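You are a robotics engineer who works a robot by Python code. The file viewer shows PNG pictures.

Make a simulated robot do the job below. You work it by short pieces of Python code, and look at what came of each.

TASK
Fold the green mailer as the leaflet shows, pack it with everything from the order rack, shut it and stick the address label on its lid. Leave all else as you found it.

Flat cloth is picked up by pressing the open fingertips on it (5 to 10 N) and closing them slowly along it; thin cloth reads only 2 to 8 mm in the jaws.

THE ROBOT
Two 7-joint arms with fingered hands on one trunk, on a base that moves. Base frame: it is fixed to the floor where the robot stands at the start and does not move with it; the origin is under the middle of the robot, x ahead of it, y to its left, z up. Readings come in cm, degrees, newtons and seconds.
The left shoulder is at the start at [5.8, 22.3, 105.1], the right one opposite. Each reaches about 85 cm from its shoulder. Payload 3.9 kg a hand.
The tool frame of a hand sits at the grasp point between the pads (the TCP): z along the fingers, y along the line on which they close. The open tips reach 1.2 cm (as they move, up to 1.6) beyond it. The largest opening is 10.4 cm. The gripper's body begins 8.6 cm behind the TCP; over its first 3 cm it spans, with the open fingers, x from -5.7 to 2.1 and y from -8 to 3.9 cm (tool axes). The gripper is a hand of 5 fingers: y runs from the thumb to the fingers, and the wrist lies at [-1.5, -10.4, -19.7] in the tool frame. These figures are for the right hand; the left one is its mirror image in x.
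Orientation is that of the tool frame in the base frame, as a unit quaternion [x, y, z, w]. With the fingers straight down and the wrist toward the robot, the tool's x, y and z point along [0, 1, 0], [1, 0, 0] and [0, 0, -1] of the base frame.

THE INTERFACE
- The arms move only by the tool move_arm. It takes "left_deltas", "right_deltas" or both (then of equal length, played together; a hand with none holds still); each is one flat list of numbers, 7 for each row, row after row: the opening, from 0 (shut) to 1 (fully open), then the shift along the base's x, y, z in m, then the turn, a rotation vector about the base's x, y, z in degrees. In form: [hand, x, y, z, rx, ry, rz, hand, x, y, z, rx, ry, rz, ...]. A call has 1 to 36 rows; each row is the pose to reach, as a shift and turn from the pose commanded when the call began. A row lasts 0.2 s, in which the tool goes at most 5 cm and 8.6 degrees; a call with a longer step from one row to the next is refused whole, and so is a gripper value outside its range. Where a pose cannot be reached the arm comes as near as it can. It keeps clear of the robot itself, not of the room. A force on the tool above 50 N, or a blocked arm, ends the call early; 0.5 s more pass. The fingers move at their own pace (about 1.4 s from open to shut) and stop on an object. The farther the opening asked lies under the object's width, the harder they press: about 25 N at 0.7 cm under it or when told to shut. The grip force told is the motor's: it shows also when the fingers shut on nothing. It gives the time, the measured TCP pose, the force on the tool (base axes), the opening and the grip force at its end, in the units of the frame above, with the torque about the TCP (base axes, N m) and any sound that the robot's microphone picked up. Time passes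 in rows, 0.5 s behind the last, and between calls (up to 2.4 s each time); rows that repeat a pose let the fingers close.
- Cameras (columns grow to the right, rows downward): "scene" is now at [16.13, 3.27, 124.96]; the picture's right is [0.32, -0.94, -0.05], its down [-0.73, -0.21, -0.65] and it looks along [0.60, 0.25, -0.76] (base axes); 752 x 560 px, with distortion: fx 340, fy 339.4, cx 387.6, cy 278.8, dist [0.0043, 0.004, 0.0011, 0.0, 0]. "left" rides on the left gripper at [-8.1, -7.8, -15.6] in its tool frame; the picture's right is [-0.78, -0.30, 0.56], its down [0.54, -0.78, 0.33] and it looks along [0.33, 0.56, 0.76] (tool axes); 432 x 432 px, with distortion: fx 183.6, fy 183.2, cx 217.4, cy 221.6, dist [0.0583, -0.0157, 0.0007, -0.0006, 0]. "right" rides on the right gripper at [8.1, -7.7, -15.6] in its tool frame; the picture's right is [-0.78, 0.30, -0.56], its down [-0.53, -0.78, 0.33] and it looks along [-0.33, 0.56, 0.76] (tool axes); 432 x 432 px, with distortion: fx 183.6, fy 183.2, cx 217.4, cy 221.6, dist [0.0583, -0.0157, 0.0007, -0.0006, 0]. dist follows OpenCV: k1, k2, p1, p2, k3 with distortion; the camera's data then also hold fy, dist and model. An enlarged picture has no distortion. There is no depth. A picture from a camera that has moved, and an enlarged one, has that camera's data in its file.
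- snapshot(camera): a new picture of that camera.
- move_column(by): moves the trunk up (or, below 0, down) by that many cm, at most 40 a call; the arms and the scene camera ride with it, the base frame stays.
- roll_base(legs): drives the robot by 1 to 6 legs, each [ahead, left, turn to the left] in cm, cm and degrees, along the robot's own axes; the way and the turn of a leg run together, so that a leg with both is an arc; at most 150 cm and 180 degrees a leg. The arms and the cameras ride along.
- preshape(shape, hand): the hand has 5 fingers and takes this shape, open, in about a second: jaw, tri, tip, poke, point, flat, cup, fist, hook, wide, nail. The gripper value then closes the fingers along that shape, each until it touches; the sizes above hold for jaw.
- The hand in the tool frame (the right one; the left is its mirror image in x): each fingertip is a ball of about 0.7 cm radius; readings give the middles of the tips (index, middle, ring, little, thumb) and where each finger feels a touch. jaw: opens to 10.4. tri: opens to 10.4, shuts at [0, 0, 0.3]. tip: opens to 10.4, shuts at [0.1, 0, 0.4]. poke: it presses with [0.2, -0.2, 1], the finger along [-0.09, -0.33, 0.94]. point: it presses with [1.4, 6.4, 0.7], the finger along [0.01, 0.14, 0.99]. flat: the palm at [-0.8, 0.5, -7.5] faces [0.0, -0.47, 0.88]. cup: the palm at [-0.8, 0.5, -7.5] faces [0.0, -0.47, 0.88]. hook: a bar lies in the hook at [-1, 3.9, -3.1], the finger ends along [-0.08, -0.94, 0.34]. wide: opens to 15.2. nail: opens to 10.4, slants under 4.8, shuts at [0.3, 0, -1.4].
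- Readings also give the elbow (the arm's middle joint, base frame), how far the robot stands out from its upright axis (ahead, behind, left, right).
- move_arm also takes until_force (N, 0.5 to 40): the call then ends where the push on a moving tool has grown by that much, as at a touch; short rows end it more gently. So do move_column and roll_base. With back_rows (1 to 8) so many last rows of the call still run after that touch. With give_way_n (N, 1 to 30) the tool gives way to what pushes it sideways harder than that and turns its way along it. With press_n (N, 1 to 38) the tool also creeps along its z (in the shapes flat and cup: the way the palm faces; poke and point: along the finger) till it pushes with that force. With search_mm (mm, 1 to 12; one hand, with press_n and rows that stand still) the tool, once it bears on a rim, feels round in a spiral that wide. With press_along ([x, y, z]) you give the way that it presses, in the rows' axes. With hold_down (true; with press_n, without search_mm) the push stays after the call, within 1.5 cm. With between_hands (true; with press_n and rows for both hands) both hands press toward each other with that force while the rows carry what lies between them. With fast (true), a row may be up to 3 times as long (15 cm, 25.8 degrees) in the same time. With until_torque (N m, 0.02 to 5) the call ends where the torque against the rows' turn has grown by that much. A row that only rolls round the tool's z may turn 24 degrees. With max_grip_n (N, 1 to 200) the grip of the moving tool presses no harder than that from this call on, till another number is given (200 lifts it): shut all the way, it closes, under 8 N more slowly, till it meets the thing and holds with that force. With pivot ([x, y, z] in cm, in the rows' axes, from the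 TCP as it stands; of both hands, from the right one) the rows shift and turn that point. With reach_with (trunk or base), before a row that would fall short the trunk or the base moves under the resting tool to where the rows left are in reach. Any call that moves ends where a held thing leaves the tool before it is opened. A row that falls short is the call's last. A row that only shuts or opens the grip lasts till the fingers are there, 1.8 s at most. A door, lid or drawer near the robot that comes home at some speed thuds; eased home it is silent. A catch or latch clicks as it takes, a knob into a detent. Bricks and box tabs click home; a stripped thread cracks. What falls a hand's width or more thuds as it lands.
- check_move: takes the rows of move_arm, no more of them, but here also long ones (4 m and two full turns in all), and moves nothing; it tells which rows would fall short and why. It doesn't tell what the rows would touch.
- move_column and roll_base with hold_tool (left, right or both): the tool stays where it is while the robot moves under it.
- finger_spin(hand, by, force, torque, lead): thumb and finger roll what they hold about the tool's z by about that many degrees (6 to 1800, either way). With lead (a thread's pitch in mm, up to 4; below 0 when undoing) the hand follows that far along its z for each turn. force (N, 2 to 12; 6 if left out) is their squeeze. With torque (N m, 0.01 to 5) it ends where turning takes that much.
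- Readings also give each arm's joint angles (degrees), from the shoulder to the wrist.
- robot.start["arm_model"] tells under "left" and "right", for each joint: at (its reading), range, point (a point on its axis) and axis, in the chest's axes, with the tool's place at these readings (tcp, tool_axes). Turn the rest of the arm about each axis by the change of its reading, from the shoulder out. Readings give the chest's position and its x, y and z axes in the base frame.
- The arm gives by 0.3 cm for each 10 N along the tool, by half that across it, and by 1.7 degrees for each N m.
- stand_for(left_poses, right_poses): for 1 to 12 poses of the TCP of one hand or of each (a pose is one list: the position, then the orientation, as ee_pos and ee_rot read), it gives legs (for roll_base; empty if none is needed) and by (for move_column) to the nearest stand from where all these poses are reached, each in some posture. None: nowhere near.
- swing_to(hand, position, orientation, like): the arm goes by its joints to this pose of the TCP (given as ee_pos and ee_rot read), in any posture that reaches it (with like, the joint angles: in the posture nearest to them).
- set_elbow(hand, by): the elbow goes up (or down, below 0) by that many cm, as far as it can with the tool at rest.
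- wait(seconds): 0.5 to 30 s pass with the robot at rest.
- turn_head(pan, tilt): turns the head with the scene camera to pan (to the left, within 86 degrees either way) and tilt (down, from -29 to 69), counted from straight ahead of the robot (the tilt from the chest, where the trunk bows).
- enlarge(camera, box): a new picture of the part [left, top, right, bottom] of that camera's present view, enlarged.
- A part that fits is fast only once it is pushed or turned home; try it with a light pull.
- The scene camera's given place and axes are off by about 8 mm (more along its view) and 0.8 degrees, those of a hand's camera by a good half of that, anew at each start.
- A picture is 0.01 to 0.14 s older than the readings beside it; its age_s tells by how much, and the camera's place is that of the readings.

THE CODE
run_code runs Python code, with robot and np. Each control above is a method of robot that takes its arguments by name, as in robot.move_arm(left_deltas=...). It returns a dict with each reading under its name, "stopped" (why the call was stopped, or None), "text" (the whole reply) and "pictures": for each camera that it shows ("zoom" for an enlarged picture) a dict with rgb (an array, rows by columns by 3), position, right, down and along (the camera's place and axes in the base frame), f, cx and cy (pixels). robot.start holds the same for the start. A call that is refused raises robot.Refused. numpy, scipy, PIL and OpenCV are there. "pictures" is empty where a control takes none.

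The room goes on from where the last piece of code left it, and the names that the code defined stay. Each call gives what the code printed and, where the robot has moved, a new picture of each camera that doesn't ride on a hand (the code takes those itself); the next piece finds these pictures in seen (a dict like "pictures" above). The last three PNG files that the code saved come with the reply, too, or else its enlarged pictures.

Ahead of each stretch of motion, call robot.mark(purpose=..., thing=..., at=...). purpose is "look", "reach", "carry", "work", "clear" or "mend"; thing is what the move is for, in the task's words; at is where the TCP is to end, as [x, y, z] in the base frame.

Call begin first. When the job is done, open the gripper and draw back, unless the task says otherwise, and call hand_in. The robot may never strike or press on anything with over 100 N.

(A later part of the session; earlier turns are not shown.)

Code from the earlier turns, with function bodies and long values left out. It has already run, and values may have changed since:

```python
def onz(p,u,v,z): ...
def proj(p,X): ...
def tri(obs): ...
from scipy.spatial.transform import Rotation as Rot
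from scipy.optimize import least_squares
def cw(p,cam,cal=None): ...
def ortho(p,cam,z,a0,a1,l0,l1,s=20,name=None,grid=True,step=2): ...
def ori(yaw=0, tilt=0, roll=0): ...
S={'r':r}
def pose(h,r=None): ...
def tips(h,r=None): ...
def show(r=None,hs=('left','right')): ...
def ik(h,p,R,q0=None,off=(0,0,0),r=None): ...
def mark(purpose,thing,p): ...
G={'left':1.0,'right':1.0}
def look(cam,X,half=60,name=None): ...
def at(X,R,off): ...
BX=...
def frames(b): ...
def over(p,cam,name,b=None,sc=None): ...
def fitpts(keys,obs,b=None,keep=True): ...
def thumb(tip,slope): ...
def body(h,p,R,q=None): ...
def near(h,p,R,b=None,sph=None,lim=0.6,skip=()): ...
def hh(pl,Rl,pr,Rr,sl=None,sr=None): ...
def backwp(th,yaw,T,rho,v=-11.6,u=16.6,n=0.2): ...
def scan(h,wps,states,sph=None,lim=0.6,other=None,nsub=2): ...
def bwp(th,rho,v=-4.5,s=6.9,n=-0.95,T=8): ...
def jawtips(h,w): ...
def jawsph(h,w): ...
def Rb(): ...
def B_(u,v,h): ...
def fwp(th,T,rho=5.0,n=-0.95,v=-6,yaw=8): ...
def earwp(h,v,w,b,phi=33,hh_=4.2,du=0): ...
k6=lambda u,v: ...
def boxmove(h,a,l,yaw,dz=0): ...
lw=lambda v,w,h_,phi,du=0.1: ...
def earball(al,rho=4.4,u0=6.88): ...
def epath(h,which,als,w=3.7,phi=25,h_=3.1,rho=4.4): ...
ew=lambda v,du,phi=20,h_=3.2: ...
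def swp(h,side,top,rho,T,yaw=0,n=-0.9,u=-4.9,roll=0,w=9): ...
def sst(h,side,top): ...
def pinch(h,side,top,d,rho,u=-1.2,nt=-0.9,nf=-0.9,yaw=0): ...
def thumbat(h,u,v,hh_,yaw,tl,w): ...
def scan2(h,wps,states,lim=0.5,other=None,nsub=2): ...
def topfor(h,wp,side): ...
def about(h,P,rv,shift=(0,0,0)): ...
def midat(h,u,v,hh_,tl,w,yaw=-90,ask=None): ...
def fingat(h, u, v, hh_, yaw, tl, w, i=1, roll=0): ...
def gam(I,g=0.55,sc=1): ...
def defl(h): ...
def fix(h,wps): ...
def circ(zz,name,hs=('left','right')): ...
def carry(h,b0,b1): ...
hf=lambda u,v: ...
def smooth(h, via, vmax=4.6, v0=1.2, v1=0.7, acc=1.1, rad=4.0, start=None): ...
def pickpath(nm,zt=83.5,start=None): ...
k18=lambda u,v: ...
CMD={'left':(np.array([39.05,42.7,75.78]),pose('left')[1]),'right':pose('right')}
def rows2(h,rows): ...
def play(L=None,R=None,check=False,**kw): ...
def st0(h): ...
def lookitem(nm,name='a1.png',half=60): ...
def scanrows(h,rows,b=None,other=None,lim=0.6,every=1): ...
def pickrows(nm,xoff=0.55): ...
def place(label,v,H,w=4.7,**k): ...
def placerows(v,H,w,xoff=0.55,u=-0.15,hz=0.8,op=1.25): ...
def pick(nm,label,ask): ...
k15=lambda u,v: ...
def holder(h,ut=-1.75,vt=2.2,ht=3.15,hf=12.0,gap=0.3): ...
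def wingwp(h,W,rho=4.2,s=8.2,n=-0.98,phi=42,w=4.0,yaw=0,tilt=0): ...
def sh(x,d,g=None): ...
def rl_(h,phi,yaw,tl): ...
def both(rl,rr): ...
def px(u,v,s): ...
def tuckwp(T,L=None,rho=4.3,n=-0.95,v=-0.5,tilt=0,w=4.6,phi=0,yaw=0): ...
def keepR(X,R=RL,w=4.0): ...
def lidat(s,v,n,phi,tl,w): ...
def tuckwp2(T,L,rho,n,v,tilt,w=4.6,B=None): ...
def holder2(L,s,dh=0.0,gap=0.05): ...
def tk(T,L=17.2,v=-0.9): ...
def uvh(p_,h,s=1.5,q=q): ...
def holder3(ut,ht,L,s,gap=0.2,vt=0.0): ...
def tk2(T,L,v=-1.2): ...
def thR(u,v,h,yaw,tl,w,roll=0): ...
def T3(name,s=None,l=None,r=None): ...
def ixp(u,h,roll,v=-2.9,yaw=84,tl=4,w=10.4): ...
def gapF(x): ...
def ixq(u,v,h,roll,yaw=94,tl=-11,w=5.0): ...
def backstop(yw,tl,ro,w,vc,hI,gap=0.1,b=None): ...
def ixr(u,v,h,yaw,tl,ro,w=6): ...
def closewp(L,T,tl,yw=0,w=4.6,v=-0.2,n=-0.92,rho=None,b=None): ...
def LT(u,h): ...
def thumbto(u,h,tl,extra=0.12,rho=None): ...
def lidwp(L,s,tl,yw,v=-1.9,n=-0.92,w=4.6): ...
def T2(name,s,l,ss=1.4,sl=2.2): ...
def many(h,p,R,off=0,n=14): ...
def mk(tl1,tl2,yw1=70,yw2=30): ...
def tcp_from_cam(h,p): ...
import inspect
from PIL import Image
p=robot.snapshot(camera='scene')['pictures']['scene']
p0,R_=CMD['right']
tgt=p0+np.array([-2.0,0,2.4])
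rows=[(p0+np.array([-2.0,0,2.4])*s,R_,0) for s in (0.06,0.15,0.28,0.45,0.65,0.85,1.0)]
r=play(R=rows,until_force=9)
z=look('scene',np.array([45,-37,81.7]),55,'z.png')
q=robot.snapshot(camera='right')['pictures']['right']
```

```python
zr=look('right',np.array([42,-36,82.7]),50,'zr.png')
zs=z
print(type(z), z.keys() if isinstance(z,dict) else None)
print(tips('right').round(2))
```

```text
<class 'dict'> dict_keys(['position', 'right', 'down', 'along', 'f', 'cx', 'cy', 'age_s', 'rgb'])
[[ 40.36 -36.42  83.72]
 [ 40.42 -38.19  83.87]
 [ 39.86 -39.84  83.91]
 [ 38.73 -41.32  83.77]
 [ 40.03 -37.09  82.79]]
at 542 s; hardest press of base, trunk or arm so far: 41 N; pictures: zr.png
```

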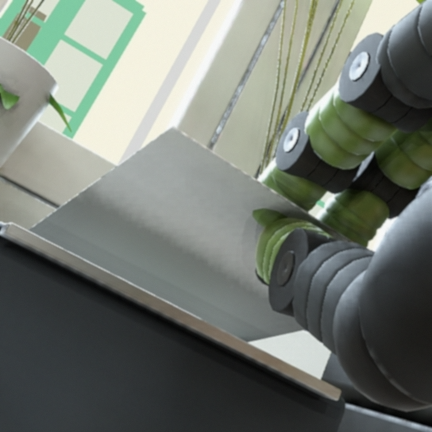

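```python
LW,LL=7.65,11.45
def lcorn(x):
    R=Rot.from_euler('ZYX',x[3:6],degrees=True)
    return {k:np.array(x[:3])+R.apply(v) for k,v in dict(NL=(0,LW/2,0),NR=(0,-LW/2,0),FL=(LL,LW/2,0),FR=(LL,-LW/2,0)).items()}
def fitlab(pts,edges,x0):
    def f(x):
        C=lcorn(x); out=[]
        for q,k,px_ in pts: out+=list(proj(q,C[k])[0]-px_)
        for q,k1,k2,px_ in edges:
            a,b=proj(q,[C[k1],C[k2]]); d=(b-a)/np.linalg.norm(b-a); out.append(d[0]*(px_[1]-a[1])-d[1]*(px_[0]-a[0]))
        return np.array(out)
    s=least_squares(f,x0); print(s.x.round(2),'res',s.fun.round(1)); print({k:v.round(2).tolist() for k,v in lcorn(s.x).items()}); return s.x
qs=cw(zs,'scene'); qr=cw(zr,'right')
x1=fitlab([(qs,'FL',(153,123)),(qs,'FR',(413,128)),(qs,'NL',(380,465)),(qr,'NL',(175,128))],[(qr,'NL','FL',(32,228)),(qr,'NR','FR',(245,341)),(qr,'NR','FR',(303,330)),(qr,'NL','NR',(255,180)),(qs,'NR','FR',(608,378)),(qs,'NL','NR',(490,467))],[39.4,-37,83.4,0,10,0])
pR,RR=pose('right')
print('near mid in tool',RR.inv().apply(x1[:3]-pR).round(2))
```

```text
[ 39.27 -37.12  83.17  -0.19  10.99   2.16] res [-0.8 -1.2 -0.3 -0.6 -1.3  0.8  0.7 -0.1  0.6  1.2  0.1  0.9 -0.8 -0.9]
{'NL': [39.31, -33.3, 83.31], 'NR': [39.23, -40.95, 83.03], 'FL': [50.55, -33.34, 81.13], 'FR': [50.47, -40.98, 80.84]}
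near mid in tool [-0.04 -0.32 -0.6 ]
at 542 s; hardest press of base, trunk or arm so far: 41 N; pictures: none, as the robot has not moved
```

```python
PH=(B_(-5.0,-2,12.6),Rb()*ori(0,79),0)
via=[(np.array([39.6,-36.0,86.8]),ori(0,81),0),(np.array([40.5,-22,87.5]),ori(3,81),0),PH]
rowsC=smooth('right',via,start=st0('right'),vmax=3.6,v0=0.8,v1=0.6,acc=0.7)
scanrows('right',rowsC,other=pose('left'),every=2)
for p_,R__,g_ in rowsC: print(p_.round(1),end=' ')
play(R=rowsC,check=True)
```

```text
14 rows; worst (4.5, 'thumbtip', 'dispenser', 0) (8.7, 'index2', 'indextip') q [  36.   36. -104.  102.   91.   94.  -62.]
[ 39.9 -36.8  84. ] [ 39.8 -36.2  85.3] [ 39.7 -34.5  86.6] [ 39.9 -31.6  87. ] [ 40.1 -28.   87.2] [ 40.4 -24.4  87.4] [ 40.7 -20.9  87.4] [ 41.3 -17.3  87.2] [ 41.9 -13.8  87. ] [ 42.4 -10.4  86.7] [42.8 -7.8 86.6] [43.2 -5.8 86.4] [43.4 -4.5 86.3] [43.5 -3.9 86.3] 14 rows: every row is in reach
right
at 542 s; hardest press of base, trunk or arm so far: 41 N; pictures: scene
```

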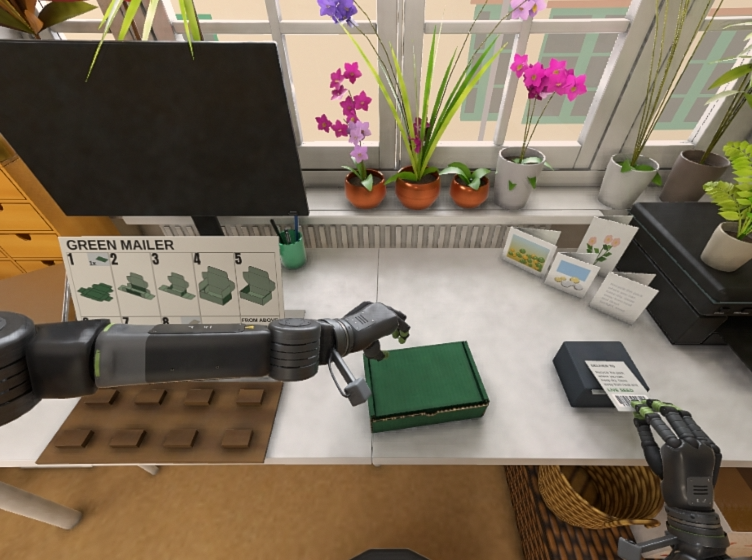

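```python
zb=look('scene',B_(0,0,5),80,'zb.png'); over(zb,'scene','zbo.png')
zl=robot.snapshot(camera='left')['pictures']['left']; over(zl,'left','zlo.png',sc=2)
```

```text
at 542 s; hardest press of base, trunk or arm so far: 41 N; pictures: zb.png, zbo.png, zlo.png
```

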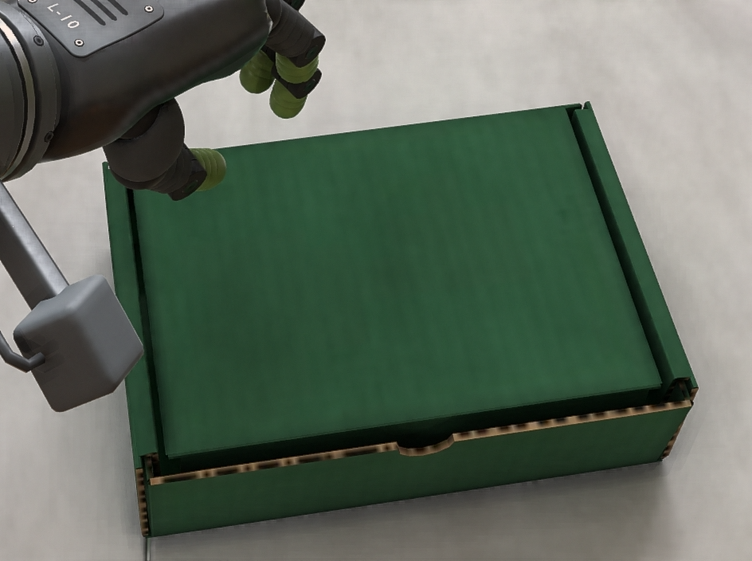

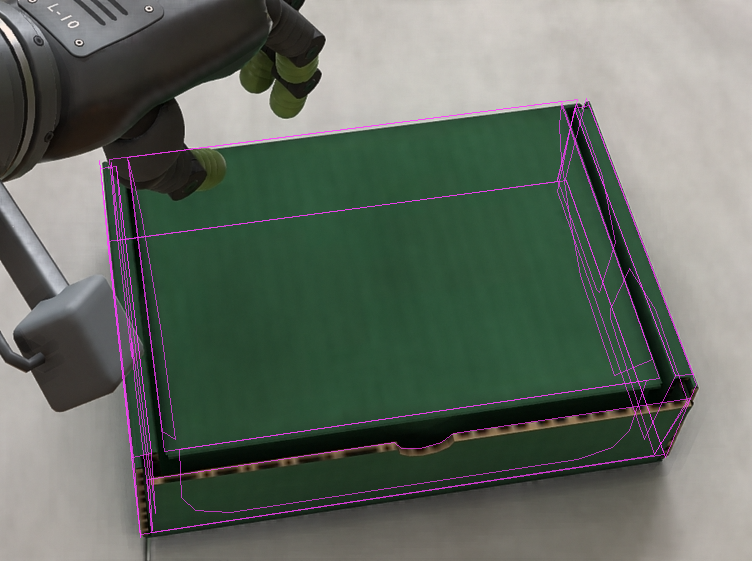

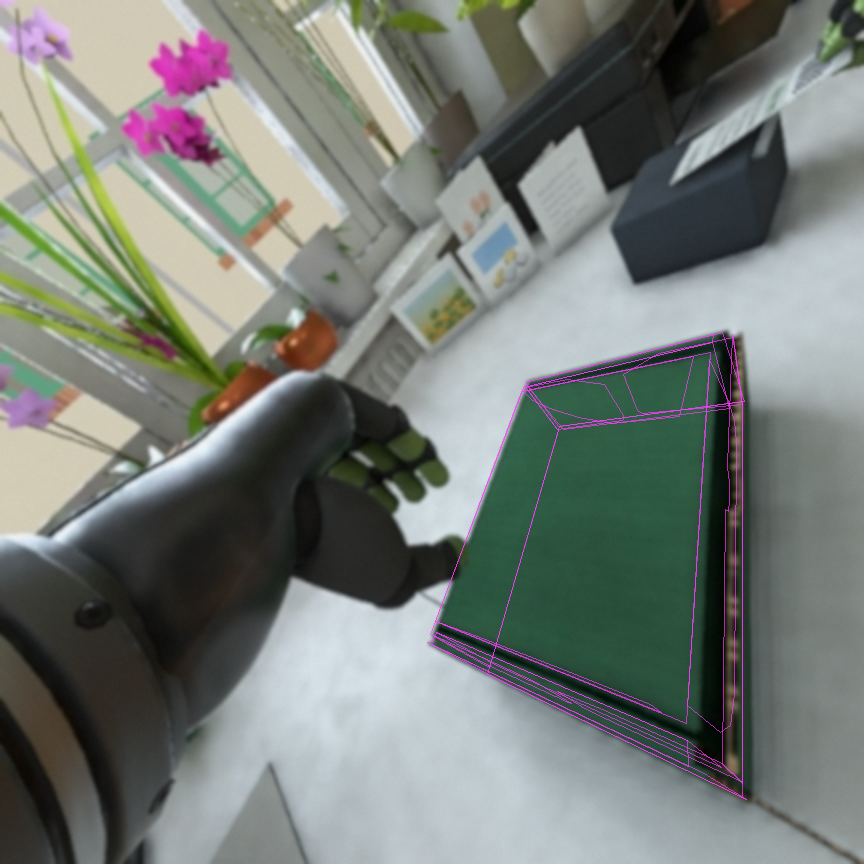

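```python
qb=cw(zb,'scene'); ql=cw(zl,'left')
Minv=np.linalg.inv(frames(BX)['base'])
def tob(X): return (Minv@np.array([*X,1]))[:3]
for n,a_,b_ in(('FL',(165,457),(700,732)),('FR',(661,385),(713,352)),('RR',(567,108),(530,387))):
    X,res=tri([(qb,*a_),(ql,b_[0]/2-.25,b_[1]/2-.25)]); print(n,X.round(2),tob(X).round(2),res)
for n,a_,h_ in(('FL',(165,457),6.4),('FR',(661,385),6.4),('RR',(567,108),6.7),('Rmid',(230,148),6.7)):
    X=onz(qb,*a_,73.7+h_); print(n,tob(X).round(2))
print(B_(0,0,0),tob(B_(1,2,3)))
```

```text
FL [40.01  7.59 80.5 ] [-6.81  9.88  6.8 ] [array([-1.5,  0.8]), array([-0.3, -1.2])]
FR [ 43.11 -11.8   79.78] [-6.46 -9.76  6.08] [array([-0. , -1.6]), array([0.6, 0.1])]
RR [ 55.48 -10.14  80.47] [ 6.02 -9.84  6.77] [array([1.8, 3.7]), array([-1.1,  0.1])]
FL [-6.61  9.81  6.4 ]
FR [-6.66 -9.62  6.4 ]
RR [ 6.27 -9.85  6.7 ]
Rmid [6.43 5.32 6.7 ]
[48.14 -1.24 73.7 ] [1. 2. 3.]
at 542 s; hardest press of base, trunk or arm so far: 41 N; pictures: none, as the robot has not moved
```

```python
PH=(B_(-5.0,-2,12.4),Rb()*ori(0,79),0)
via=[(np.array([39.6,-36.0,86.8]),ori(0,81),0),(np.array([40.5,-22,87.5]),ori(3,81),0),PH]
rowsC=smooth('right',via,start=st0('right'),vmax=3.6,v0=0.8,v1=0.6,acc=0.7)
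mark('carry','address label',PH[0])
r=play(R=rowsC)
zs=look('scene',B_(0,-1,9),80,'zs.png')
zl=look('left',B_(0,-2,9),110,'zl.png')
zr=look('right',B_(0,-2,10),70,'zr.png')
```

```text
t=546.1 stopped=None
 right: p [43.51 -3.93 86.15] ytr [ 8.81 78.73 -1.1 ] F [-0.35  0.21 -0.4 ] w 0.02 g 14.1 q [34.9, 35.8, -103.0, 101.4, 90.9, 93.4, -61.6] el [ 20.28 -34.1   95.37]
   right_touch : [[0.83, -0.01, 0.24], [-1.13, -0.13, 0.28], [-2.8, -0.04, -0.05], None, [-0.02, -0.13, 0.31]]
   right joints allow a turn about the tool's z of : [180.0, -120.0]
   hardest press of base, trunk or arm so far : 41 N
at 546 s; hardest press of base, trunk or arm so far: 41 N; pictures: scene, zs.png, zl.png, zr.png
```

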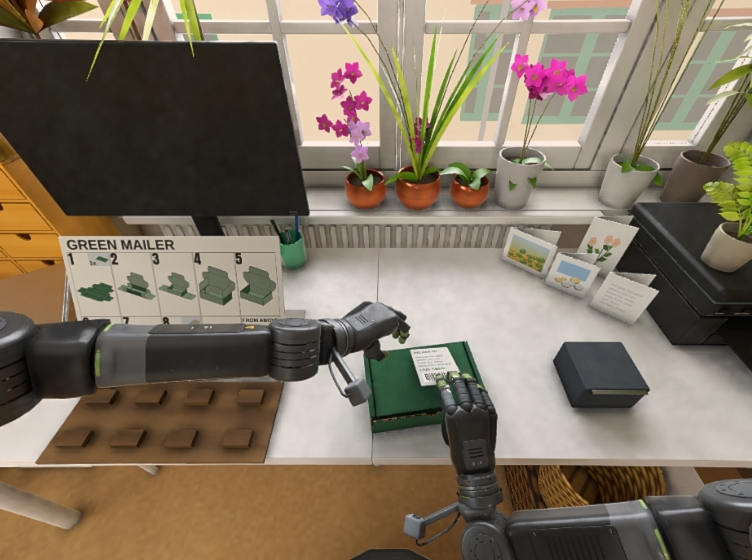

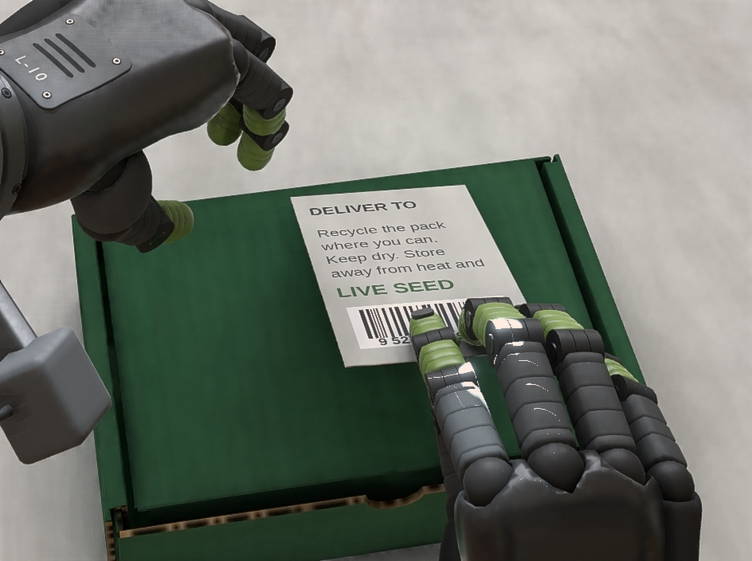

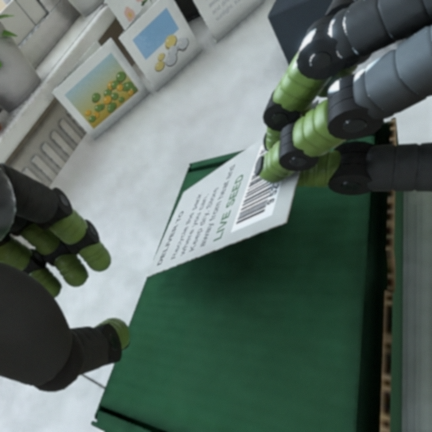

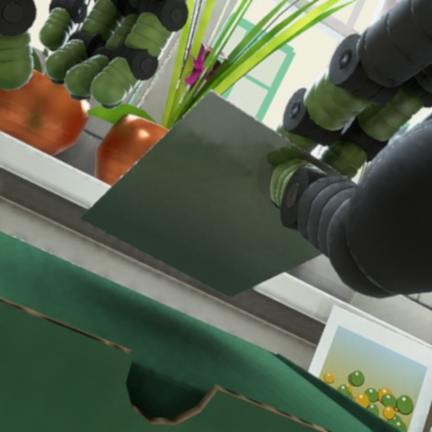

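```python
qs=cw(zs,'scene'); qr=cw(zr,'right'); ql=cw(zl,'left')
x2=fitlab([(qs,'FL',(290,197)),(qs,'FR',(465,184)),(qs,'NL',(344,367)),(qr,'NL',(211,90)),(qr,'FL',(81,218)),(qr,'FR',(230,297)),(ql,'FL',(147,276)),(ql,'NL',(286,222)),(ql,'FR',(181,197))],[(qs,'NR','FR',(526,303))],[42.9,-4,86,8,20,0])
for k,v in lcorn(x2).items(): print(k,tob(v).round(2))
pR,RR=pose('right')
print('near mid in tool',RR.inv().apply(x2[:3]-pR).round(2)); print([tob(t).round(2) for t in tips('right')])
print('scene only'); x3=fitlab([(qs,'FL',(290,197)),(qs,'FR',(465,184)),(qs,'NL',(344,367)),(qr,'NL',(211,90)),(qr,'FL',(81,218)),(qr,'FR',(230,297))],[(qs,'NR','FR',(526,303))],x2)
for k,v in lcorn(x3).items(): print(k,tob(v).round(2))
for n,a_,h_ in(('FL',(135,511),6.4),('RR',(535,161),6.7),('Rmid',(230,201),6.7)):
    X=onz(qs,*a_,73.7+h_); print(n,tob(X).round(2))
```

```text
[42.93 -3.92 86.19  6.79 23.51  2.26] res [-1.2  0.1 -1.3  0.1  0.5  0.9  0.2  0.7 -1.6 -0.5  0.7  0.5 -0.7 -0.3 -1.7 -0.3  2.3 -4.7  0.1]
{'NL': [42.54, -0.12, 86.33], 'NR': [43.33, -7.73, 86.06], 'FL': [52.97, 1.12, 81.77], 'FR': [53.75, -6.49, 81.49]}
NL [-5.39  1.89 12.63]
NR [-5.67 -5.75 12.36]
FL [5.11 1.66 8.07]
FR [ 4.82 -5.98  7.79]
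near mid in tool [ 0.09 -0.07 -0.57]
[array([-4.5 , -1.35, 12.75]), array([-4.5 , -3.16, 12.73]), array([-4.95, -4.83, 12.9 ]), array([-6.12, -6.25, 12.91]), array([-4.88, -1.9 , 11.8 ])]
scene only
[42.94 -3.91 86.22  6.55 23.61  2.18] res [-0.5 -0.4 -0.5  0.   0.2  0.  -0.   0.  -0.9 -0.2  1.5  0.5 -0.2]
{'NL': [42.57, -0.11, 86.35], 'NR': [43.32, -7.72, 86.09], 'FL': [52.99, 1.09, 81.77], 'FR': [53.75, -6.52, 81.5]}
NL [-5.36  1.9  12.65]
NR [-5.68 -5.74 12.39]
FL [5.13 1.63 8.07]
FR [ 4.81 -6.01  7.8 ]
FL [-6.67  9.8   6.4 ]
RR [ 6.26 -9.78  6.7 ]
Rmid [6.2 4.  6.7]
at 546 s; hardest press of base, trunk or arm so far: 41 N; pictures: none, as the robot has not moved
```

```python
C0=lcorn(x3); pc,Rc=CMD['right']
uax=Rb().apply([1,0,0])
dR=Rot.from_euler('z',2.3,degrees=True)*Rot.from_rotvec(-2.0*uax,degrees=True)
far0=(C0['FL']+C0['FR'])/2
far1=pc+dR.apply(far0-pc)
print('edge dir',Rb().inv().apply(dR.apply(C0['FL']-C0['FR'])).round(2),tob(far1).round(2))
FAR=B_(5.55,-1.95,6.72)
pA=pc+(FAR-far1); RA=dR*Rc
piv=pA+RA.apply([0,0,0.3]); d=Rb().inv().apply(piv-FAR); rad_=np.hypot(d[0],d[2]); a0=np.arctan2(d[2],-d[0]); print(tob(pA).round(2),rad_,np.degrees(a0))
def arcp(ang,tl):
    R=dR*Rb()*ori(0,tl); P=FAR+Rb().apply([-rad_*np.cos(ang),d[1],rad_*np.sin(ang)]); return (P-R.apply([0,0,0.3]),R,0)
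for ang,tl in((20,79),(17,79),(15,78),(15,77),(14,77),(13,75)):
    P=arcp(np.radians(ang),tl); print(ang,tl,tob(P[0]).round(2),near('right',P[0],P[1],sph=jawsph('right',0),lim=1.6), '| open2:',near('right',P[0],P[1],sph=jawsph('right',2.0),lim=1.6))
for yaw,tl in((-55,22),(-55,15),(-65,15),(-45,15)):
    P=thumbat('left',4.5,-1.5,7.7,yaw,tl,2.5); print(yaw,tl,near('left',P[0],P[1],sph=jawsph('left',2.5),lim=1.2),[tob(P[0]+P[1].apply(t)).round(1).tolist() for t in jawtips('left',2.5)], ik('left',P[0],P[1],np.array(S['r']['left_joint angles']))[:2])
    PB=arcp(np.radians(15),77); print('   hh',hh(P[0],P[1],PB[0],PB[1],jawsph('left',2.5),jawsph('right',2)))
```

```text
edge dir [ 0.01  7.65 -0.  ] [ 4.98 -1.95  7.94]
[-4.43 -2.   11.18] 10.633388912791345 24.431490604531437
20 79 [-4.74 -2.   10.41] thumb/F:1.2out thumb/lid:1.5out | open2: thumb/F:0.6in thumb/lid:1.0out thumb/T:1.0out
17 79 [-4.91 -2.    9.89] thumb/F:0.8out thumb/lid:1.1out thumb/T:1.2out | open2: thumb/F:0.1in thumb/lid:0.5out thumb/T:0.7out thumbtip/lid:1.1out
15 78 [-5.01 -2.    9.53] thumb/F:0.5in thumb/lid:0.9out thumb/T:1.0out | open2: thumb/F:-0.2in thumb/lid:0.3out thumb/T:0.4out thumbtip/lid:0.8out thumbtip/T:1.4in
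15 77 [-5.01 -2.    9.54] thumb/F:0.5in thumb/lid:0.9out thumb/T:1.0out | open2: thumb/F:-0.2out thumb/lid:0.3out thumb/T:0.4out thumbtip/lid:0.8out thumbtip/T:1.4in
14 77 [-5.06 -2.    9.36] thumb/F:0.3in thumb/lid:0.8out thumb/T:0.9out thumbtip/lid:1.6out | open2: thumb/F:-0.4out thumb/lid:0.2out thumb/T:0.3out thumbtip/lid:0.6out thumbtip/T:1.2in
13 75 [-5.1  -2.    9.19] thumb/F:0.2in thumb/lid:0.8out thumb/T:0.8out thumbtip/lid:1.4out | open2: thumb/F:-0.4out thumb/lid:0.2out thumb/T:0.2out thumbtip/lid:0.4out thumbtip/T:1.0in
-55 22 thumbtip/lid:0.4out thumb/lid:0.9out [[6.1, -4.9, 9.1], [7.5, -3.9, 9.0], [8.9, -2.9, 9.4], [9.7, -1.5, 10.6], [4.5, -1.5, 7.7]] (array([ 68.93,  20.87, -99.86,  91.31,  11.32, -29.77,  67.98]), np.float64(0.0003019459250908563))
   hh (5.0, 'cam', 'index0')
-55 15 thumbtip/lid:0.4out thumb/lid:0.9out [[6.2, -5.0, 8.6], [7.6, -4.0, 8.6], [9.0, -3.0, 9.0], [9.9, -1.7, 10.3], [4.5, -1.5, 7.7]] (array([  76.01,   17.36, -105.76,   88.88,   25.71,  -31.05,   63.51]), np.float64(0.000590479353131405))
   hh (5.6, 'cam', 'index0')
-65 15 thumbtip/lid:0.4out thumb/lid:0.9out [[5.6, -5.2, 8.6], [7.1, -4.5, 8.6], [8.6, -3.8, 9.0], [9.8, -2.7, 10.3], [4.5, -1.5, 7.7]] (array([  84.02,   15.27, -116.71,   85.54,   30.85,  -16.42,   62.42]), np.float64(0.0012670731412792065))
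   hh (6.1, 'thumb1', 'indextip')
-45 15 thumbtip/lid:0.4out thumb/lid:0.9out [[6.8, -4.6, 8.6], [8.0, -3.4, 8.6], [9.2, -2.2, 9.0], [9.9, -0.8, 10.3], [4.5, -1.5, 7.7]] (array([  71.53,   16.63, -100.64,   90.97,   19.3 ,  -43.24,   70.33]), np.float64(0.00036381626908593787))
   hh (5.1, 'cam', 'index0')
at 546 s; hardest press of base, trunk or arm so far: 41 N; pictures: none, as the robot has not moved
```

```python
A0=arcp(a0,79)
p_c,R_c=CMD['right']
from scipy.spatial.transform import Slerp
sl=Slerp([0,1],Rot.concatenate([R_c,A0[1]]))
A0up=A0[0]+np.array([0,0,0.45])
rr=[(p_c+(A0up-p_c)*s,sl(s),0) for s in (0.4,0.8,1.0)]+[A0]+[arcp(np.radians(a),t) for a,t in((22.8,78.6),(21,78.1),(19.2,77.6),(17.8,77.2),(17,77))]
HL=thumbat('left',4.5,-1.5,9.0,-55,22,2.5)
rl=smooth('left',[thumbat('left',4.3,2,11.3,-55,22,2.5),HL],start=st0('left'),vmax=1.6,v0=0.5,v1=0.5,acc=0.4,rad=3)
print(len(rr),len(rl))
n=max(len(rr),len(rl)); rr+= [rr[-1]]*(n-len(rr)); rl=[st0('left')]*(n-len(rl))+rl
both(rl,rr)
print([tob(p_+R__.apply(jawtips('left',2.5)[4])).round(1).tolist() for p_,R__,g in rl])
play(L=rl,R=rr,check=True)
```

```text
9 9
[(8.3, 'indextip', 'indextip'), (8.1, 'indextip', 'indextip'), (7.9, 'indextip', 'indextip'), (7.5, 'thumb2', 'indextip'), (7.0, 'thumb2', 'indextip'), (6.6, 'thumb1', 'indextip'), (6.3, 'thumb1', 'indextip'), (6.1, 'thumb1', 'indextip'), (5.8, 'cam', 'palm')]
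[[2.7, 6.6, 11.9], [2.9, 5.8, 11.8], [3.3, 4.7, 11.7], [3.8, 3.3, 11.4], [4.1, 1.9, 10.9], [4.3, 0.6, 10.3], [4.4, -0.4, 9.7], [4.5, -1.1, 9.3], [4.5, -1.5, 9.0]]
9 rows: every row is in reach
left
at 546 s; hardest press of base, trunk or arm so far: 41 N; pictures: scene
```

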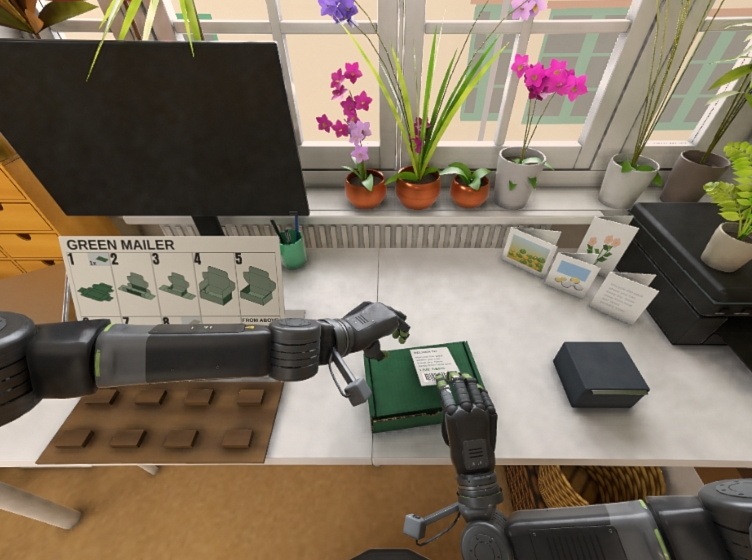

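```python
mark('carry','address label',rr[-1][0])
r=play(L=rl,R=rr,until_force=5)
zs=look('scene',B_(0,-1,8),80,'zs.png')
zl=look('left',B_(0,-2,8),130,'zl.png')
zr=look('right',B_(0,-2,8),70,'zr.png')
```

```text
t=550.4 stopped=None
 left: p [53.88 -3.47 83.72] ytr [-47.29  21.42  -0.13] F [-0.7  0.1 -0.7] w 2.54 g 0.1 q [71.3, 21.0, -100.6, 93.1, 14.1, -31.0, 67.5] el [ 35.22  37.93 107.37]
 right: p [43.65 -3.95 83.71] ytr [19.13 76.63 -9.24] F [-0.68  0.52 -0.1 ] w 0.02 g 14.1 q [34.2, 36.0, -103.8, 97.7, 90.5, 90.8, -58.7] el [ 20.3  -34.36  95.1 ]
   right_touch : [[0.59, -0.04, 0.26], [-1.04, -0.09, 0.37], [-2.7, -0.06, -0.13], None, [-0.04, -0.12, 0.24]]
   left joints allow a turn about the tool's z of : [170.0, -140.0]
   right joints allow a turn about the tool's z of : [170.0, -120.0]
   hardest press of base, trunk or arm so far : 41 N
at 550 s; hardest press of base, trunk or arm so far: 41 N; pictures: scene, zs.png, zl.png, zr.png
```

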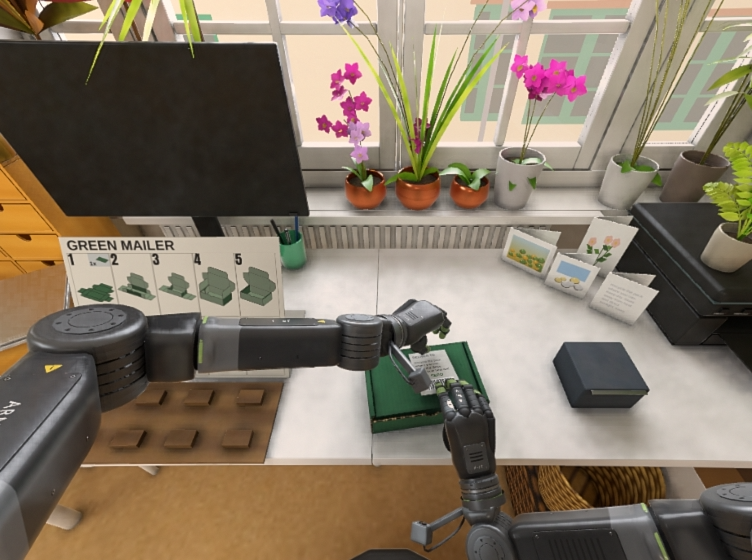

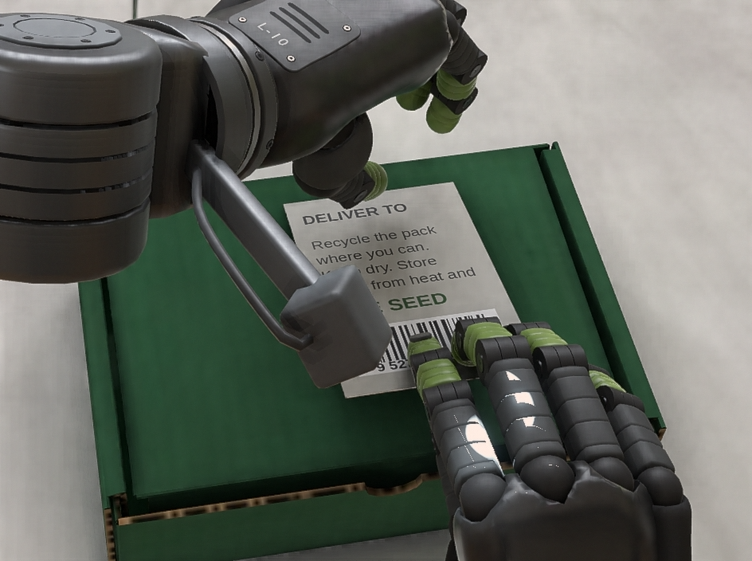

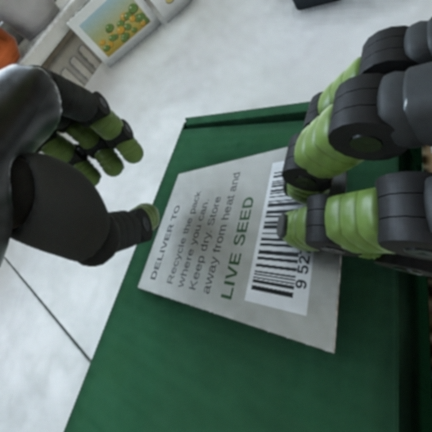

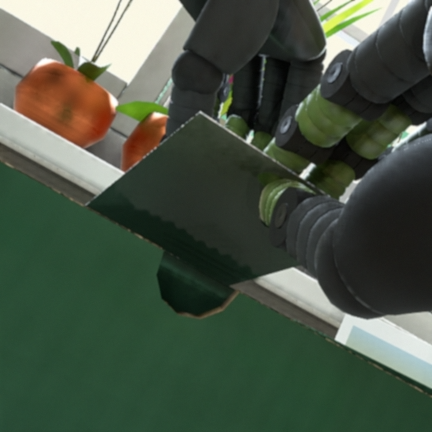

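```python
qs=cw(zs,'scene'); qr=cw(zr,'right'); ql=cw(zl,'left')
x4=fitlab([(qs,'FL',(283,204)),(qs,'FR',(453,182)),(qs,'NL',(345,398)),(qr,'NL',(200,111)),(qr,'FL',(86,205)),(ql,'FL',(137,287)),(ql,'NL',(335,352)),(ql,'FR',(178,174))],[(qs,'NR','FR',(521,322))],[42.9,-4,83.5,8,17,0])
for k,v in lcorn(x4).items(): print(k,tob(v).round(2))
for n,a_,h_ in(('FL',(133,499),6.4),('RR',(533,149),6.7),('Rmid',(250,181),6.7),('lFL',(283,204),6.7),('lFR',(453,182),6.7)):
    X=onz(qs,*a_,73.7+h_); print(n,tob(X).round(2))
print([tob(t).round(2) for t in tips('left')])
```

```text
[42.75 -4.03 83.57  8.27 17.3  -0.66] res [-1.7  1.9 -0.7 -0.5 -2.8  4.4 -2.2 -1.8 -0.8 -1.9  2.6 -3.4 -0.8 -6.1  0.5 -2.8  2.6]
{'NL': [42.18, -0.24, 83.53], 'NR': [43.31, -7.81, 83.61], 'FL': [53.0, 1.33, 80.12], 'FR': [54.13, -6.24, 80.21]}
NL [-5.76  1.82  9.83]
NR [-5.7  -5.83  9.91]
FL [5.17 1.87 6.42]
FR [ 5.23 -5.78  6.51]
FL [-6.68  9.84  6.4 ]
RR [ 6.24 -9.74  6.7 ]
Rmid [6.45 3.02 6.7 ]
lFL [5.07 1.82 6.7 ]
lFR [ 5.07 -5.75  6.7 ]
[array([ 5.96, -4.99, 10.41]), array([ 7.43, -4.02, 10.33]), array([ 8.73, -2.95, 10.76]), array([ 9.78, -1.91, 11.93]), array([ 4.28, -1.42,  8.97])]
at 550 s; hardest press of base, trunk or arm so far: 41 N; pictures: none, as the robot has not moved
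```

```python
p_c,R_c=CMD['right']
d=Rb().apply([0.48,0,0.05])
rr=[(p_c+d*s,R_c,0) for s in (0.35,0.75,1.0)]
pl,Rl=CMD['left']; HL2=thumbat('left',4.75,-1.6,8.3,-55,22,2.5)
rl=[(pl+(HL2[0]-pl)*s,HL2[1],HL2[2]) for s in (0.35,0.75,1.0)]
mark('carry','address label',rr[-1][0])
r=play(L=rl,R=rr)
zs=look('scene',B_(0,-1,8),80,'zs.png')
zl=look('left',B_(0,-2,8),130,'zl.png')
```

```text
t=551.4 stopped=None
 left: p [54.24 -3.49 83.04] ytr [-47.29  21.42  -0.13] F [ 0.73 -0.01  0.5 ] w 2.54 g 0.1 q [70.4, 20.5, -100.5, 91.5, 13.5, -30.0, 67.4] el [ 35.03  37.51 106.95]
 right: p [44.07 -3.89 83.74] ytr [19.13 76.63 -9.24] F [-0.7  -0.94 -0.6 ] w 0.02 g 13.7 q [34.6, 35.9, -103.3, 97.5, 90.9, 90.2, -58.5] el [ 20.56 -34.4   95.23]
   right_touch : [[0.53, -0.07, 0.3], [-1.1, -0.14, 0.26], [-2.71, -0.17, -0.09], None, [-0.06, -0.08, 0.14]]
   left joints allow a turn about the tool's z of : [160.0, -130.0]
   right joints allow a turn about the tool's z of : [170.0, -120.0]
   hardest press of base, trunk or arm so far : 41 N
at 551 s; hardest press of base, trunk or arm so far: 41 N; pictures: scene, zs.png, zl.png
```

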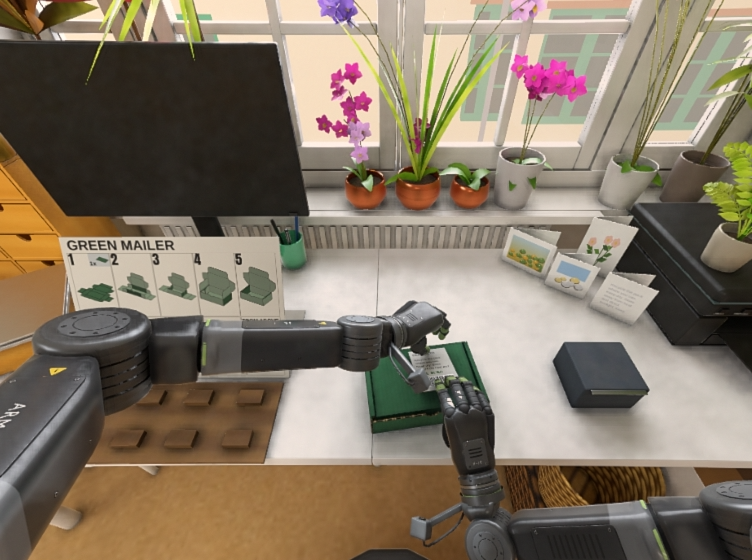

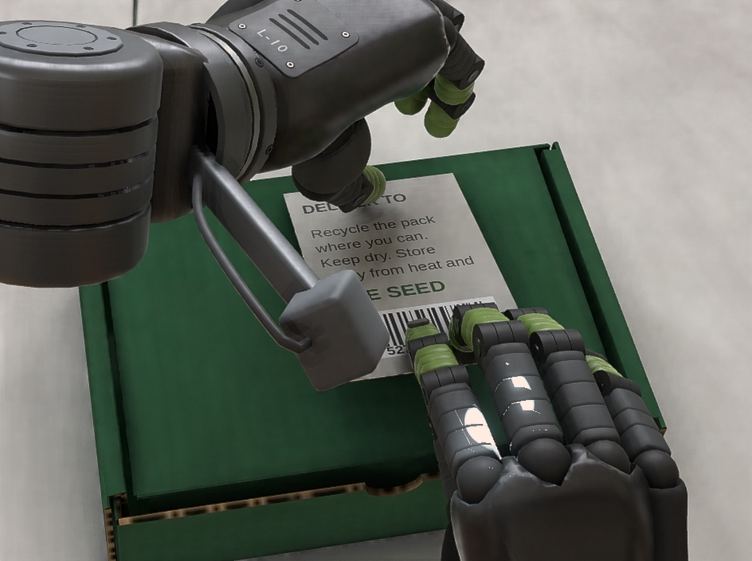

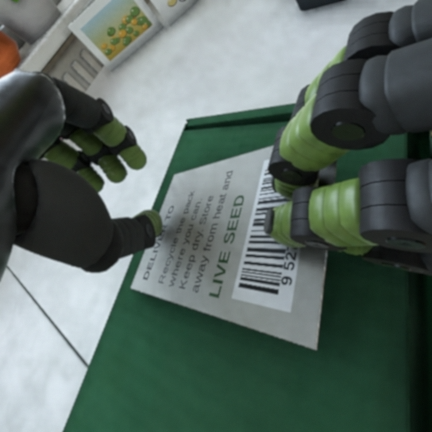

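```python
qs=cw(zs,'scene'); ql=cw(zl,'left')
x5=fitlab([(qs,'FL',(284,194)),(qs,'FR',(453,173)),(ql,'FL',(131,290)),(ql,'NL',(318,349)),(ql,'FR',(174,175))],[(qs,'NR','FR',(517,309)),(qs,'NL','NR',(400,375))],x4)
for k,v in lcorn(x5).items(): print(k,tob(v).round(2))
for n,a_,h_ in(('FL',(133,499),6.4),('RR',(533,149),6.7),('Rmid',(250,181),6.7),('lFL',(284,194),6.7),('lFR',(453,173),6.7)):
    X=onz(qs,*a_,73.7+h_); print(n,tob(X).round(2))
print([tob(t).round(2) for t in tips('left')])
for n,a_,b_ in(('FL',(284,194),(131,290)),('FR',(453,173),(174,175)),('RR',(533,149),(186,129))):
    X,res=tri([(qs,*a_),(ql,*b_)]); print(n,tob(X).round(2),res)
```

```text
[43.01 -3.73 84.3   7.29 19.21 -1.33] res [-5.1  3.2 -2.1  0.6  0.6 -5.7 -0.6 -1.5  0.  -5.9  2.8 -0.7]
{'NL': [42.5, 0.06, 84.21], 'NR': [43.53, -7.52, 84.38], 'FL': [53.22, 1.43, 80.44], 'FR': [54.25, -6.15, 80.61]}
NL [-5.4   2.07 10.51]
NR [-5.44 -5.57 10.68]
FL [5.41 1.93 6.74]
FR [ 5.37 -5.71  6.91]
FL [-6.68  9.83  6.4 ]
RR [ 6.23 -9.74  6.7 ]
Rmid [6.44 3.02 6.7 ]
lFL [5.56 1.68 6.7 ]
lFR [ 5.52 -5.88  6.7 ]
[array([ 6.33, -5.07,  9.73]), array([ 7.79, -4.09,  9.65]), array([ 9.1 , -3.03, 10.08]), array([10.14, -1.99, 11.25]), array([ 4.65, -1.5 ,  8.29])]
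FL [5.26 1.98 6.95] [array([-5.3,  3.4]), array([-0.3, -5.4])]
FR [ 6.38 -6.13  5.56] [array([-2.4, -1.7]), array([ 1.5, -0.9])]
RR [  6.68 -10.02   5.97] [array([0.5, 0.6]), array([-0.4,  0.1])]
at 551 s; hardest press of base, trunk or arm so far: 41 N; pictures: none, as the robot has not moved
```

```python
pl,Rl=CMD['left']
mark('work','address label',pl-np.array([0,0,0.7]))
rl=[(pl-np.array([0,0,0.25]),Rl,G['left'])]+[(pl-np.array([0,0,0.4]),Rl,G['left'])]*5
r=play(L=rl,press_n=3,press_along=[0,0,-1],hold_down=True)
print([tob(t).round(2) for t in tips('left')])
zs=look('scene',B_(0,-1,8),80,'zs.png')
zl=look('left',B_(0,-2,8),130,'zl.png')
```

```text
t=552.8 stopped=None
 left: p [54.1  -3.51 82.68] ytr [-47.29  21.42  -0.13] F [1.   1.27 2.3 ] w 2.74 g 0.0 q [69.8, 20.4, -100.3, 91.0, 13.0, -29.8, 67.3] el [ 34.8   37.62 106.8 ]
   left_mean force : [0.1, 0.55, 2.89]
   left_still pressing with : 3
   left_touch : [None, None, None, None, [-0.36, -2.24, 1.24]]
   right_mean force : [-0.05, 0.08, -0.04]
   right_touch : [[0.66, -0.01, 0.27], [-1.07, -0.1, 0.34], [-2.67, -0.06, -0.13], None, [0.03, -0.14, 0.18]]
   left joints allow a turn about the tool's z of : [160.0, -130.0]
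   hardest press of base, trunk or arm so far : 41 N
[array([ 6.18, -5.07,  9.37]), array([ 7.65, -4.09,  9.29]), array([ 8.95, -3.03,  9.72]), array([10.  , -1.99, 10.89]), array([ 4.61, -1.69,  8.07])]
at 553 s; hardest press of base, trunk or arm so far: 41 N; pictures: scene, zs.png, zl.png
```

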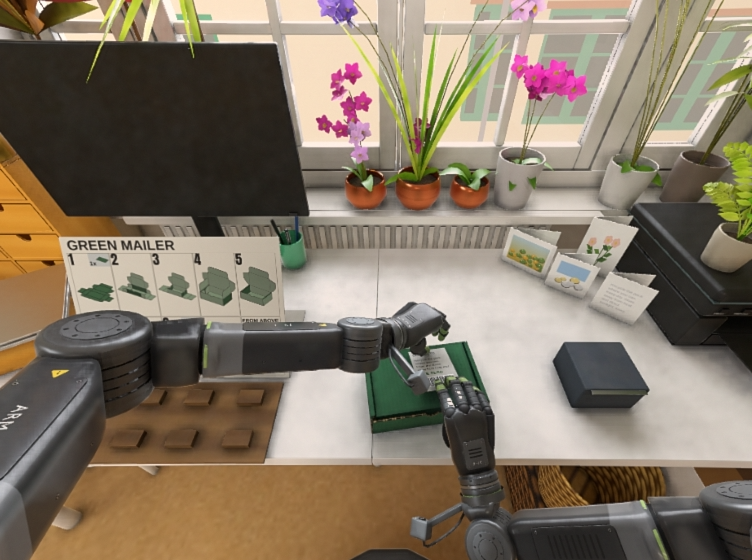

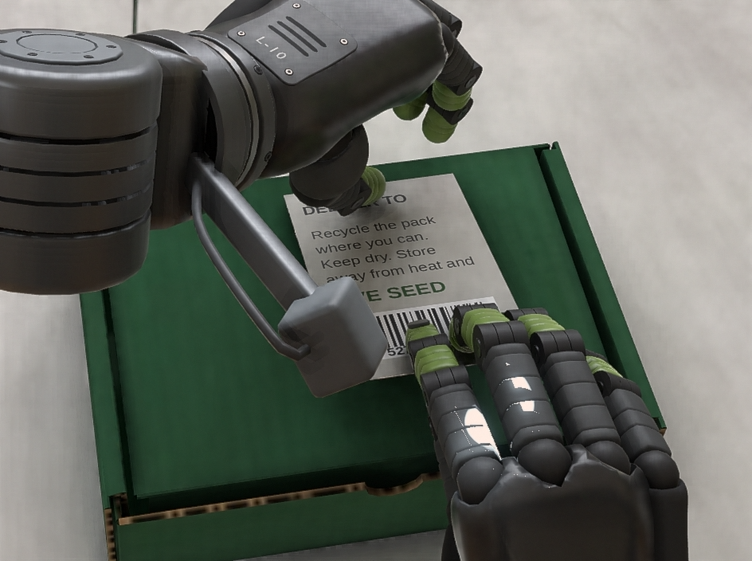

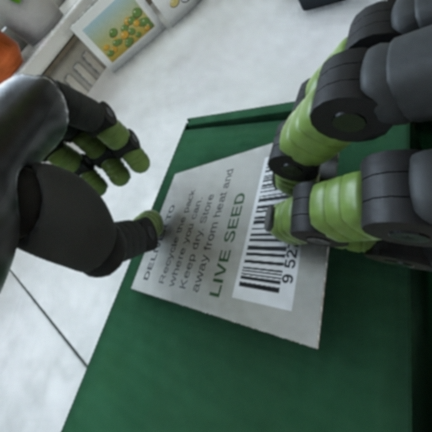

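```python
p_c,R_c=CMD['right']
ub=Rb().apply([1,0,0]); up=np.array([0,0,1.])
g1=1.7/15.2
rr=[(p_c+up*0.3,R_c,0.06),(p_c+up*0.55,R_c,g1),(p_c+up*0.6-ub*0.15,R_c,g1),(p_c+up*0.5-ub*0.6,R_c,g1),(p_c+up*0.4-ub*1.2,R_c,g1),(p_c+up*0.4-ub*2.0,R_c,g1),(p_c+up*0.7-ub*2.8,R_c,g1),(p_c+up*1.1-ub*3.2,R_c,g1)]
for p_,R__,g in rr: print(tob(p_).round(1),near('right',p_,R__,sph=jawsph('right',g*15.2),lim=0.9))
print(tob(pose('left')[0]+pose('left')[1].apply([-0.36,-2.24,1.24])).round(2))
mark('clear','address label',rr[-1][0])
r=play(R=rr)
zs=look('scene',B_(0,-1,8),80,'zs.png')
zl=look('left',B_(0,-2,8),130,'zl.png')
```

```text
[-4.4 -2.  10.2] thumb/F:0.9out
[-4.4 -2.  10.5] 
[-4.6 -2.  10.5] 
[-5.  -2.  10.4] thumb/F:0.8in
[-5.6 -2.  10.3] thumb/F:0.8out
[-6.4 -2.  10.3] 
[-7.2 -2.  10.6] 
[-7.6 -2.  11. ] 
[ 4.36 -1.95  7.01]
t=554.8 stopped=None
 right: p [40.91 -4.38 84.78] ytr [18.91 76.71 -9.2 ] F [-0.74  0.32 -0.1 ] w 1.58 g 0.1 q [33.1, 38.4, -105.4, 103.2, 88.6, 92.8, -62.1] el [ 19.32 -35.52  95.26]
   left_still pressing with : 3
   right joints allow a turn about the tool's z of : [180.0, -120.0]
   hardest press of base, trunk or arm so far : 41 N
at 555 s; hardest press of base, trunk or arm so far: 41 N; pictures: scene, zs.png, zl.png
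```

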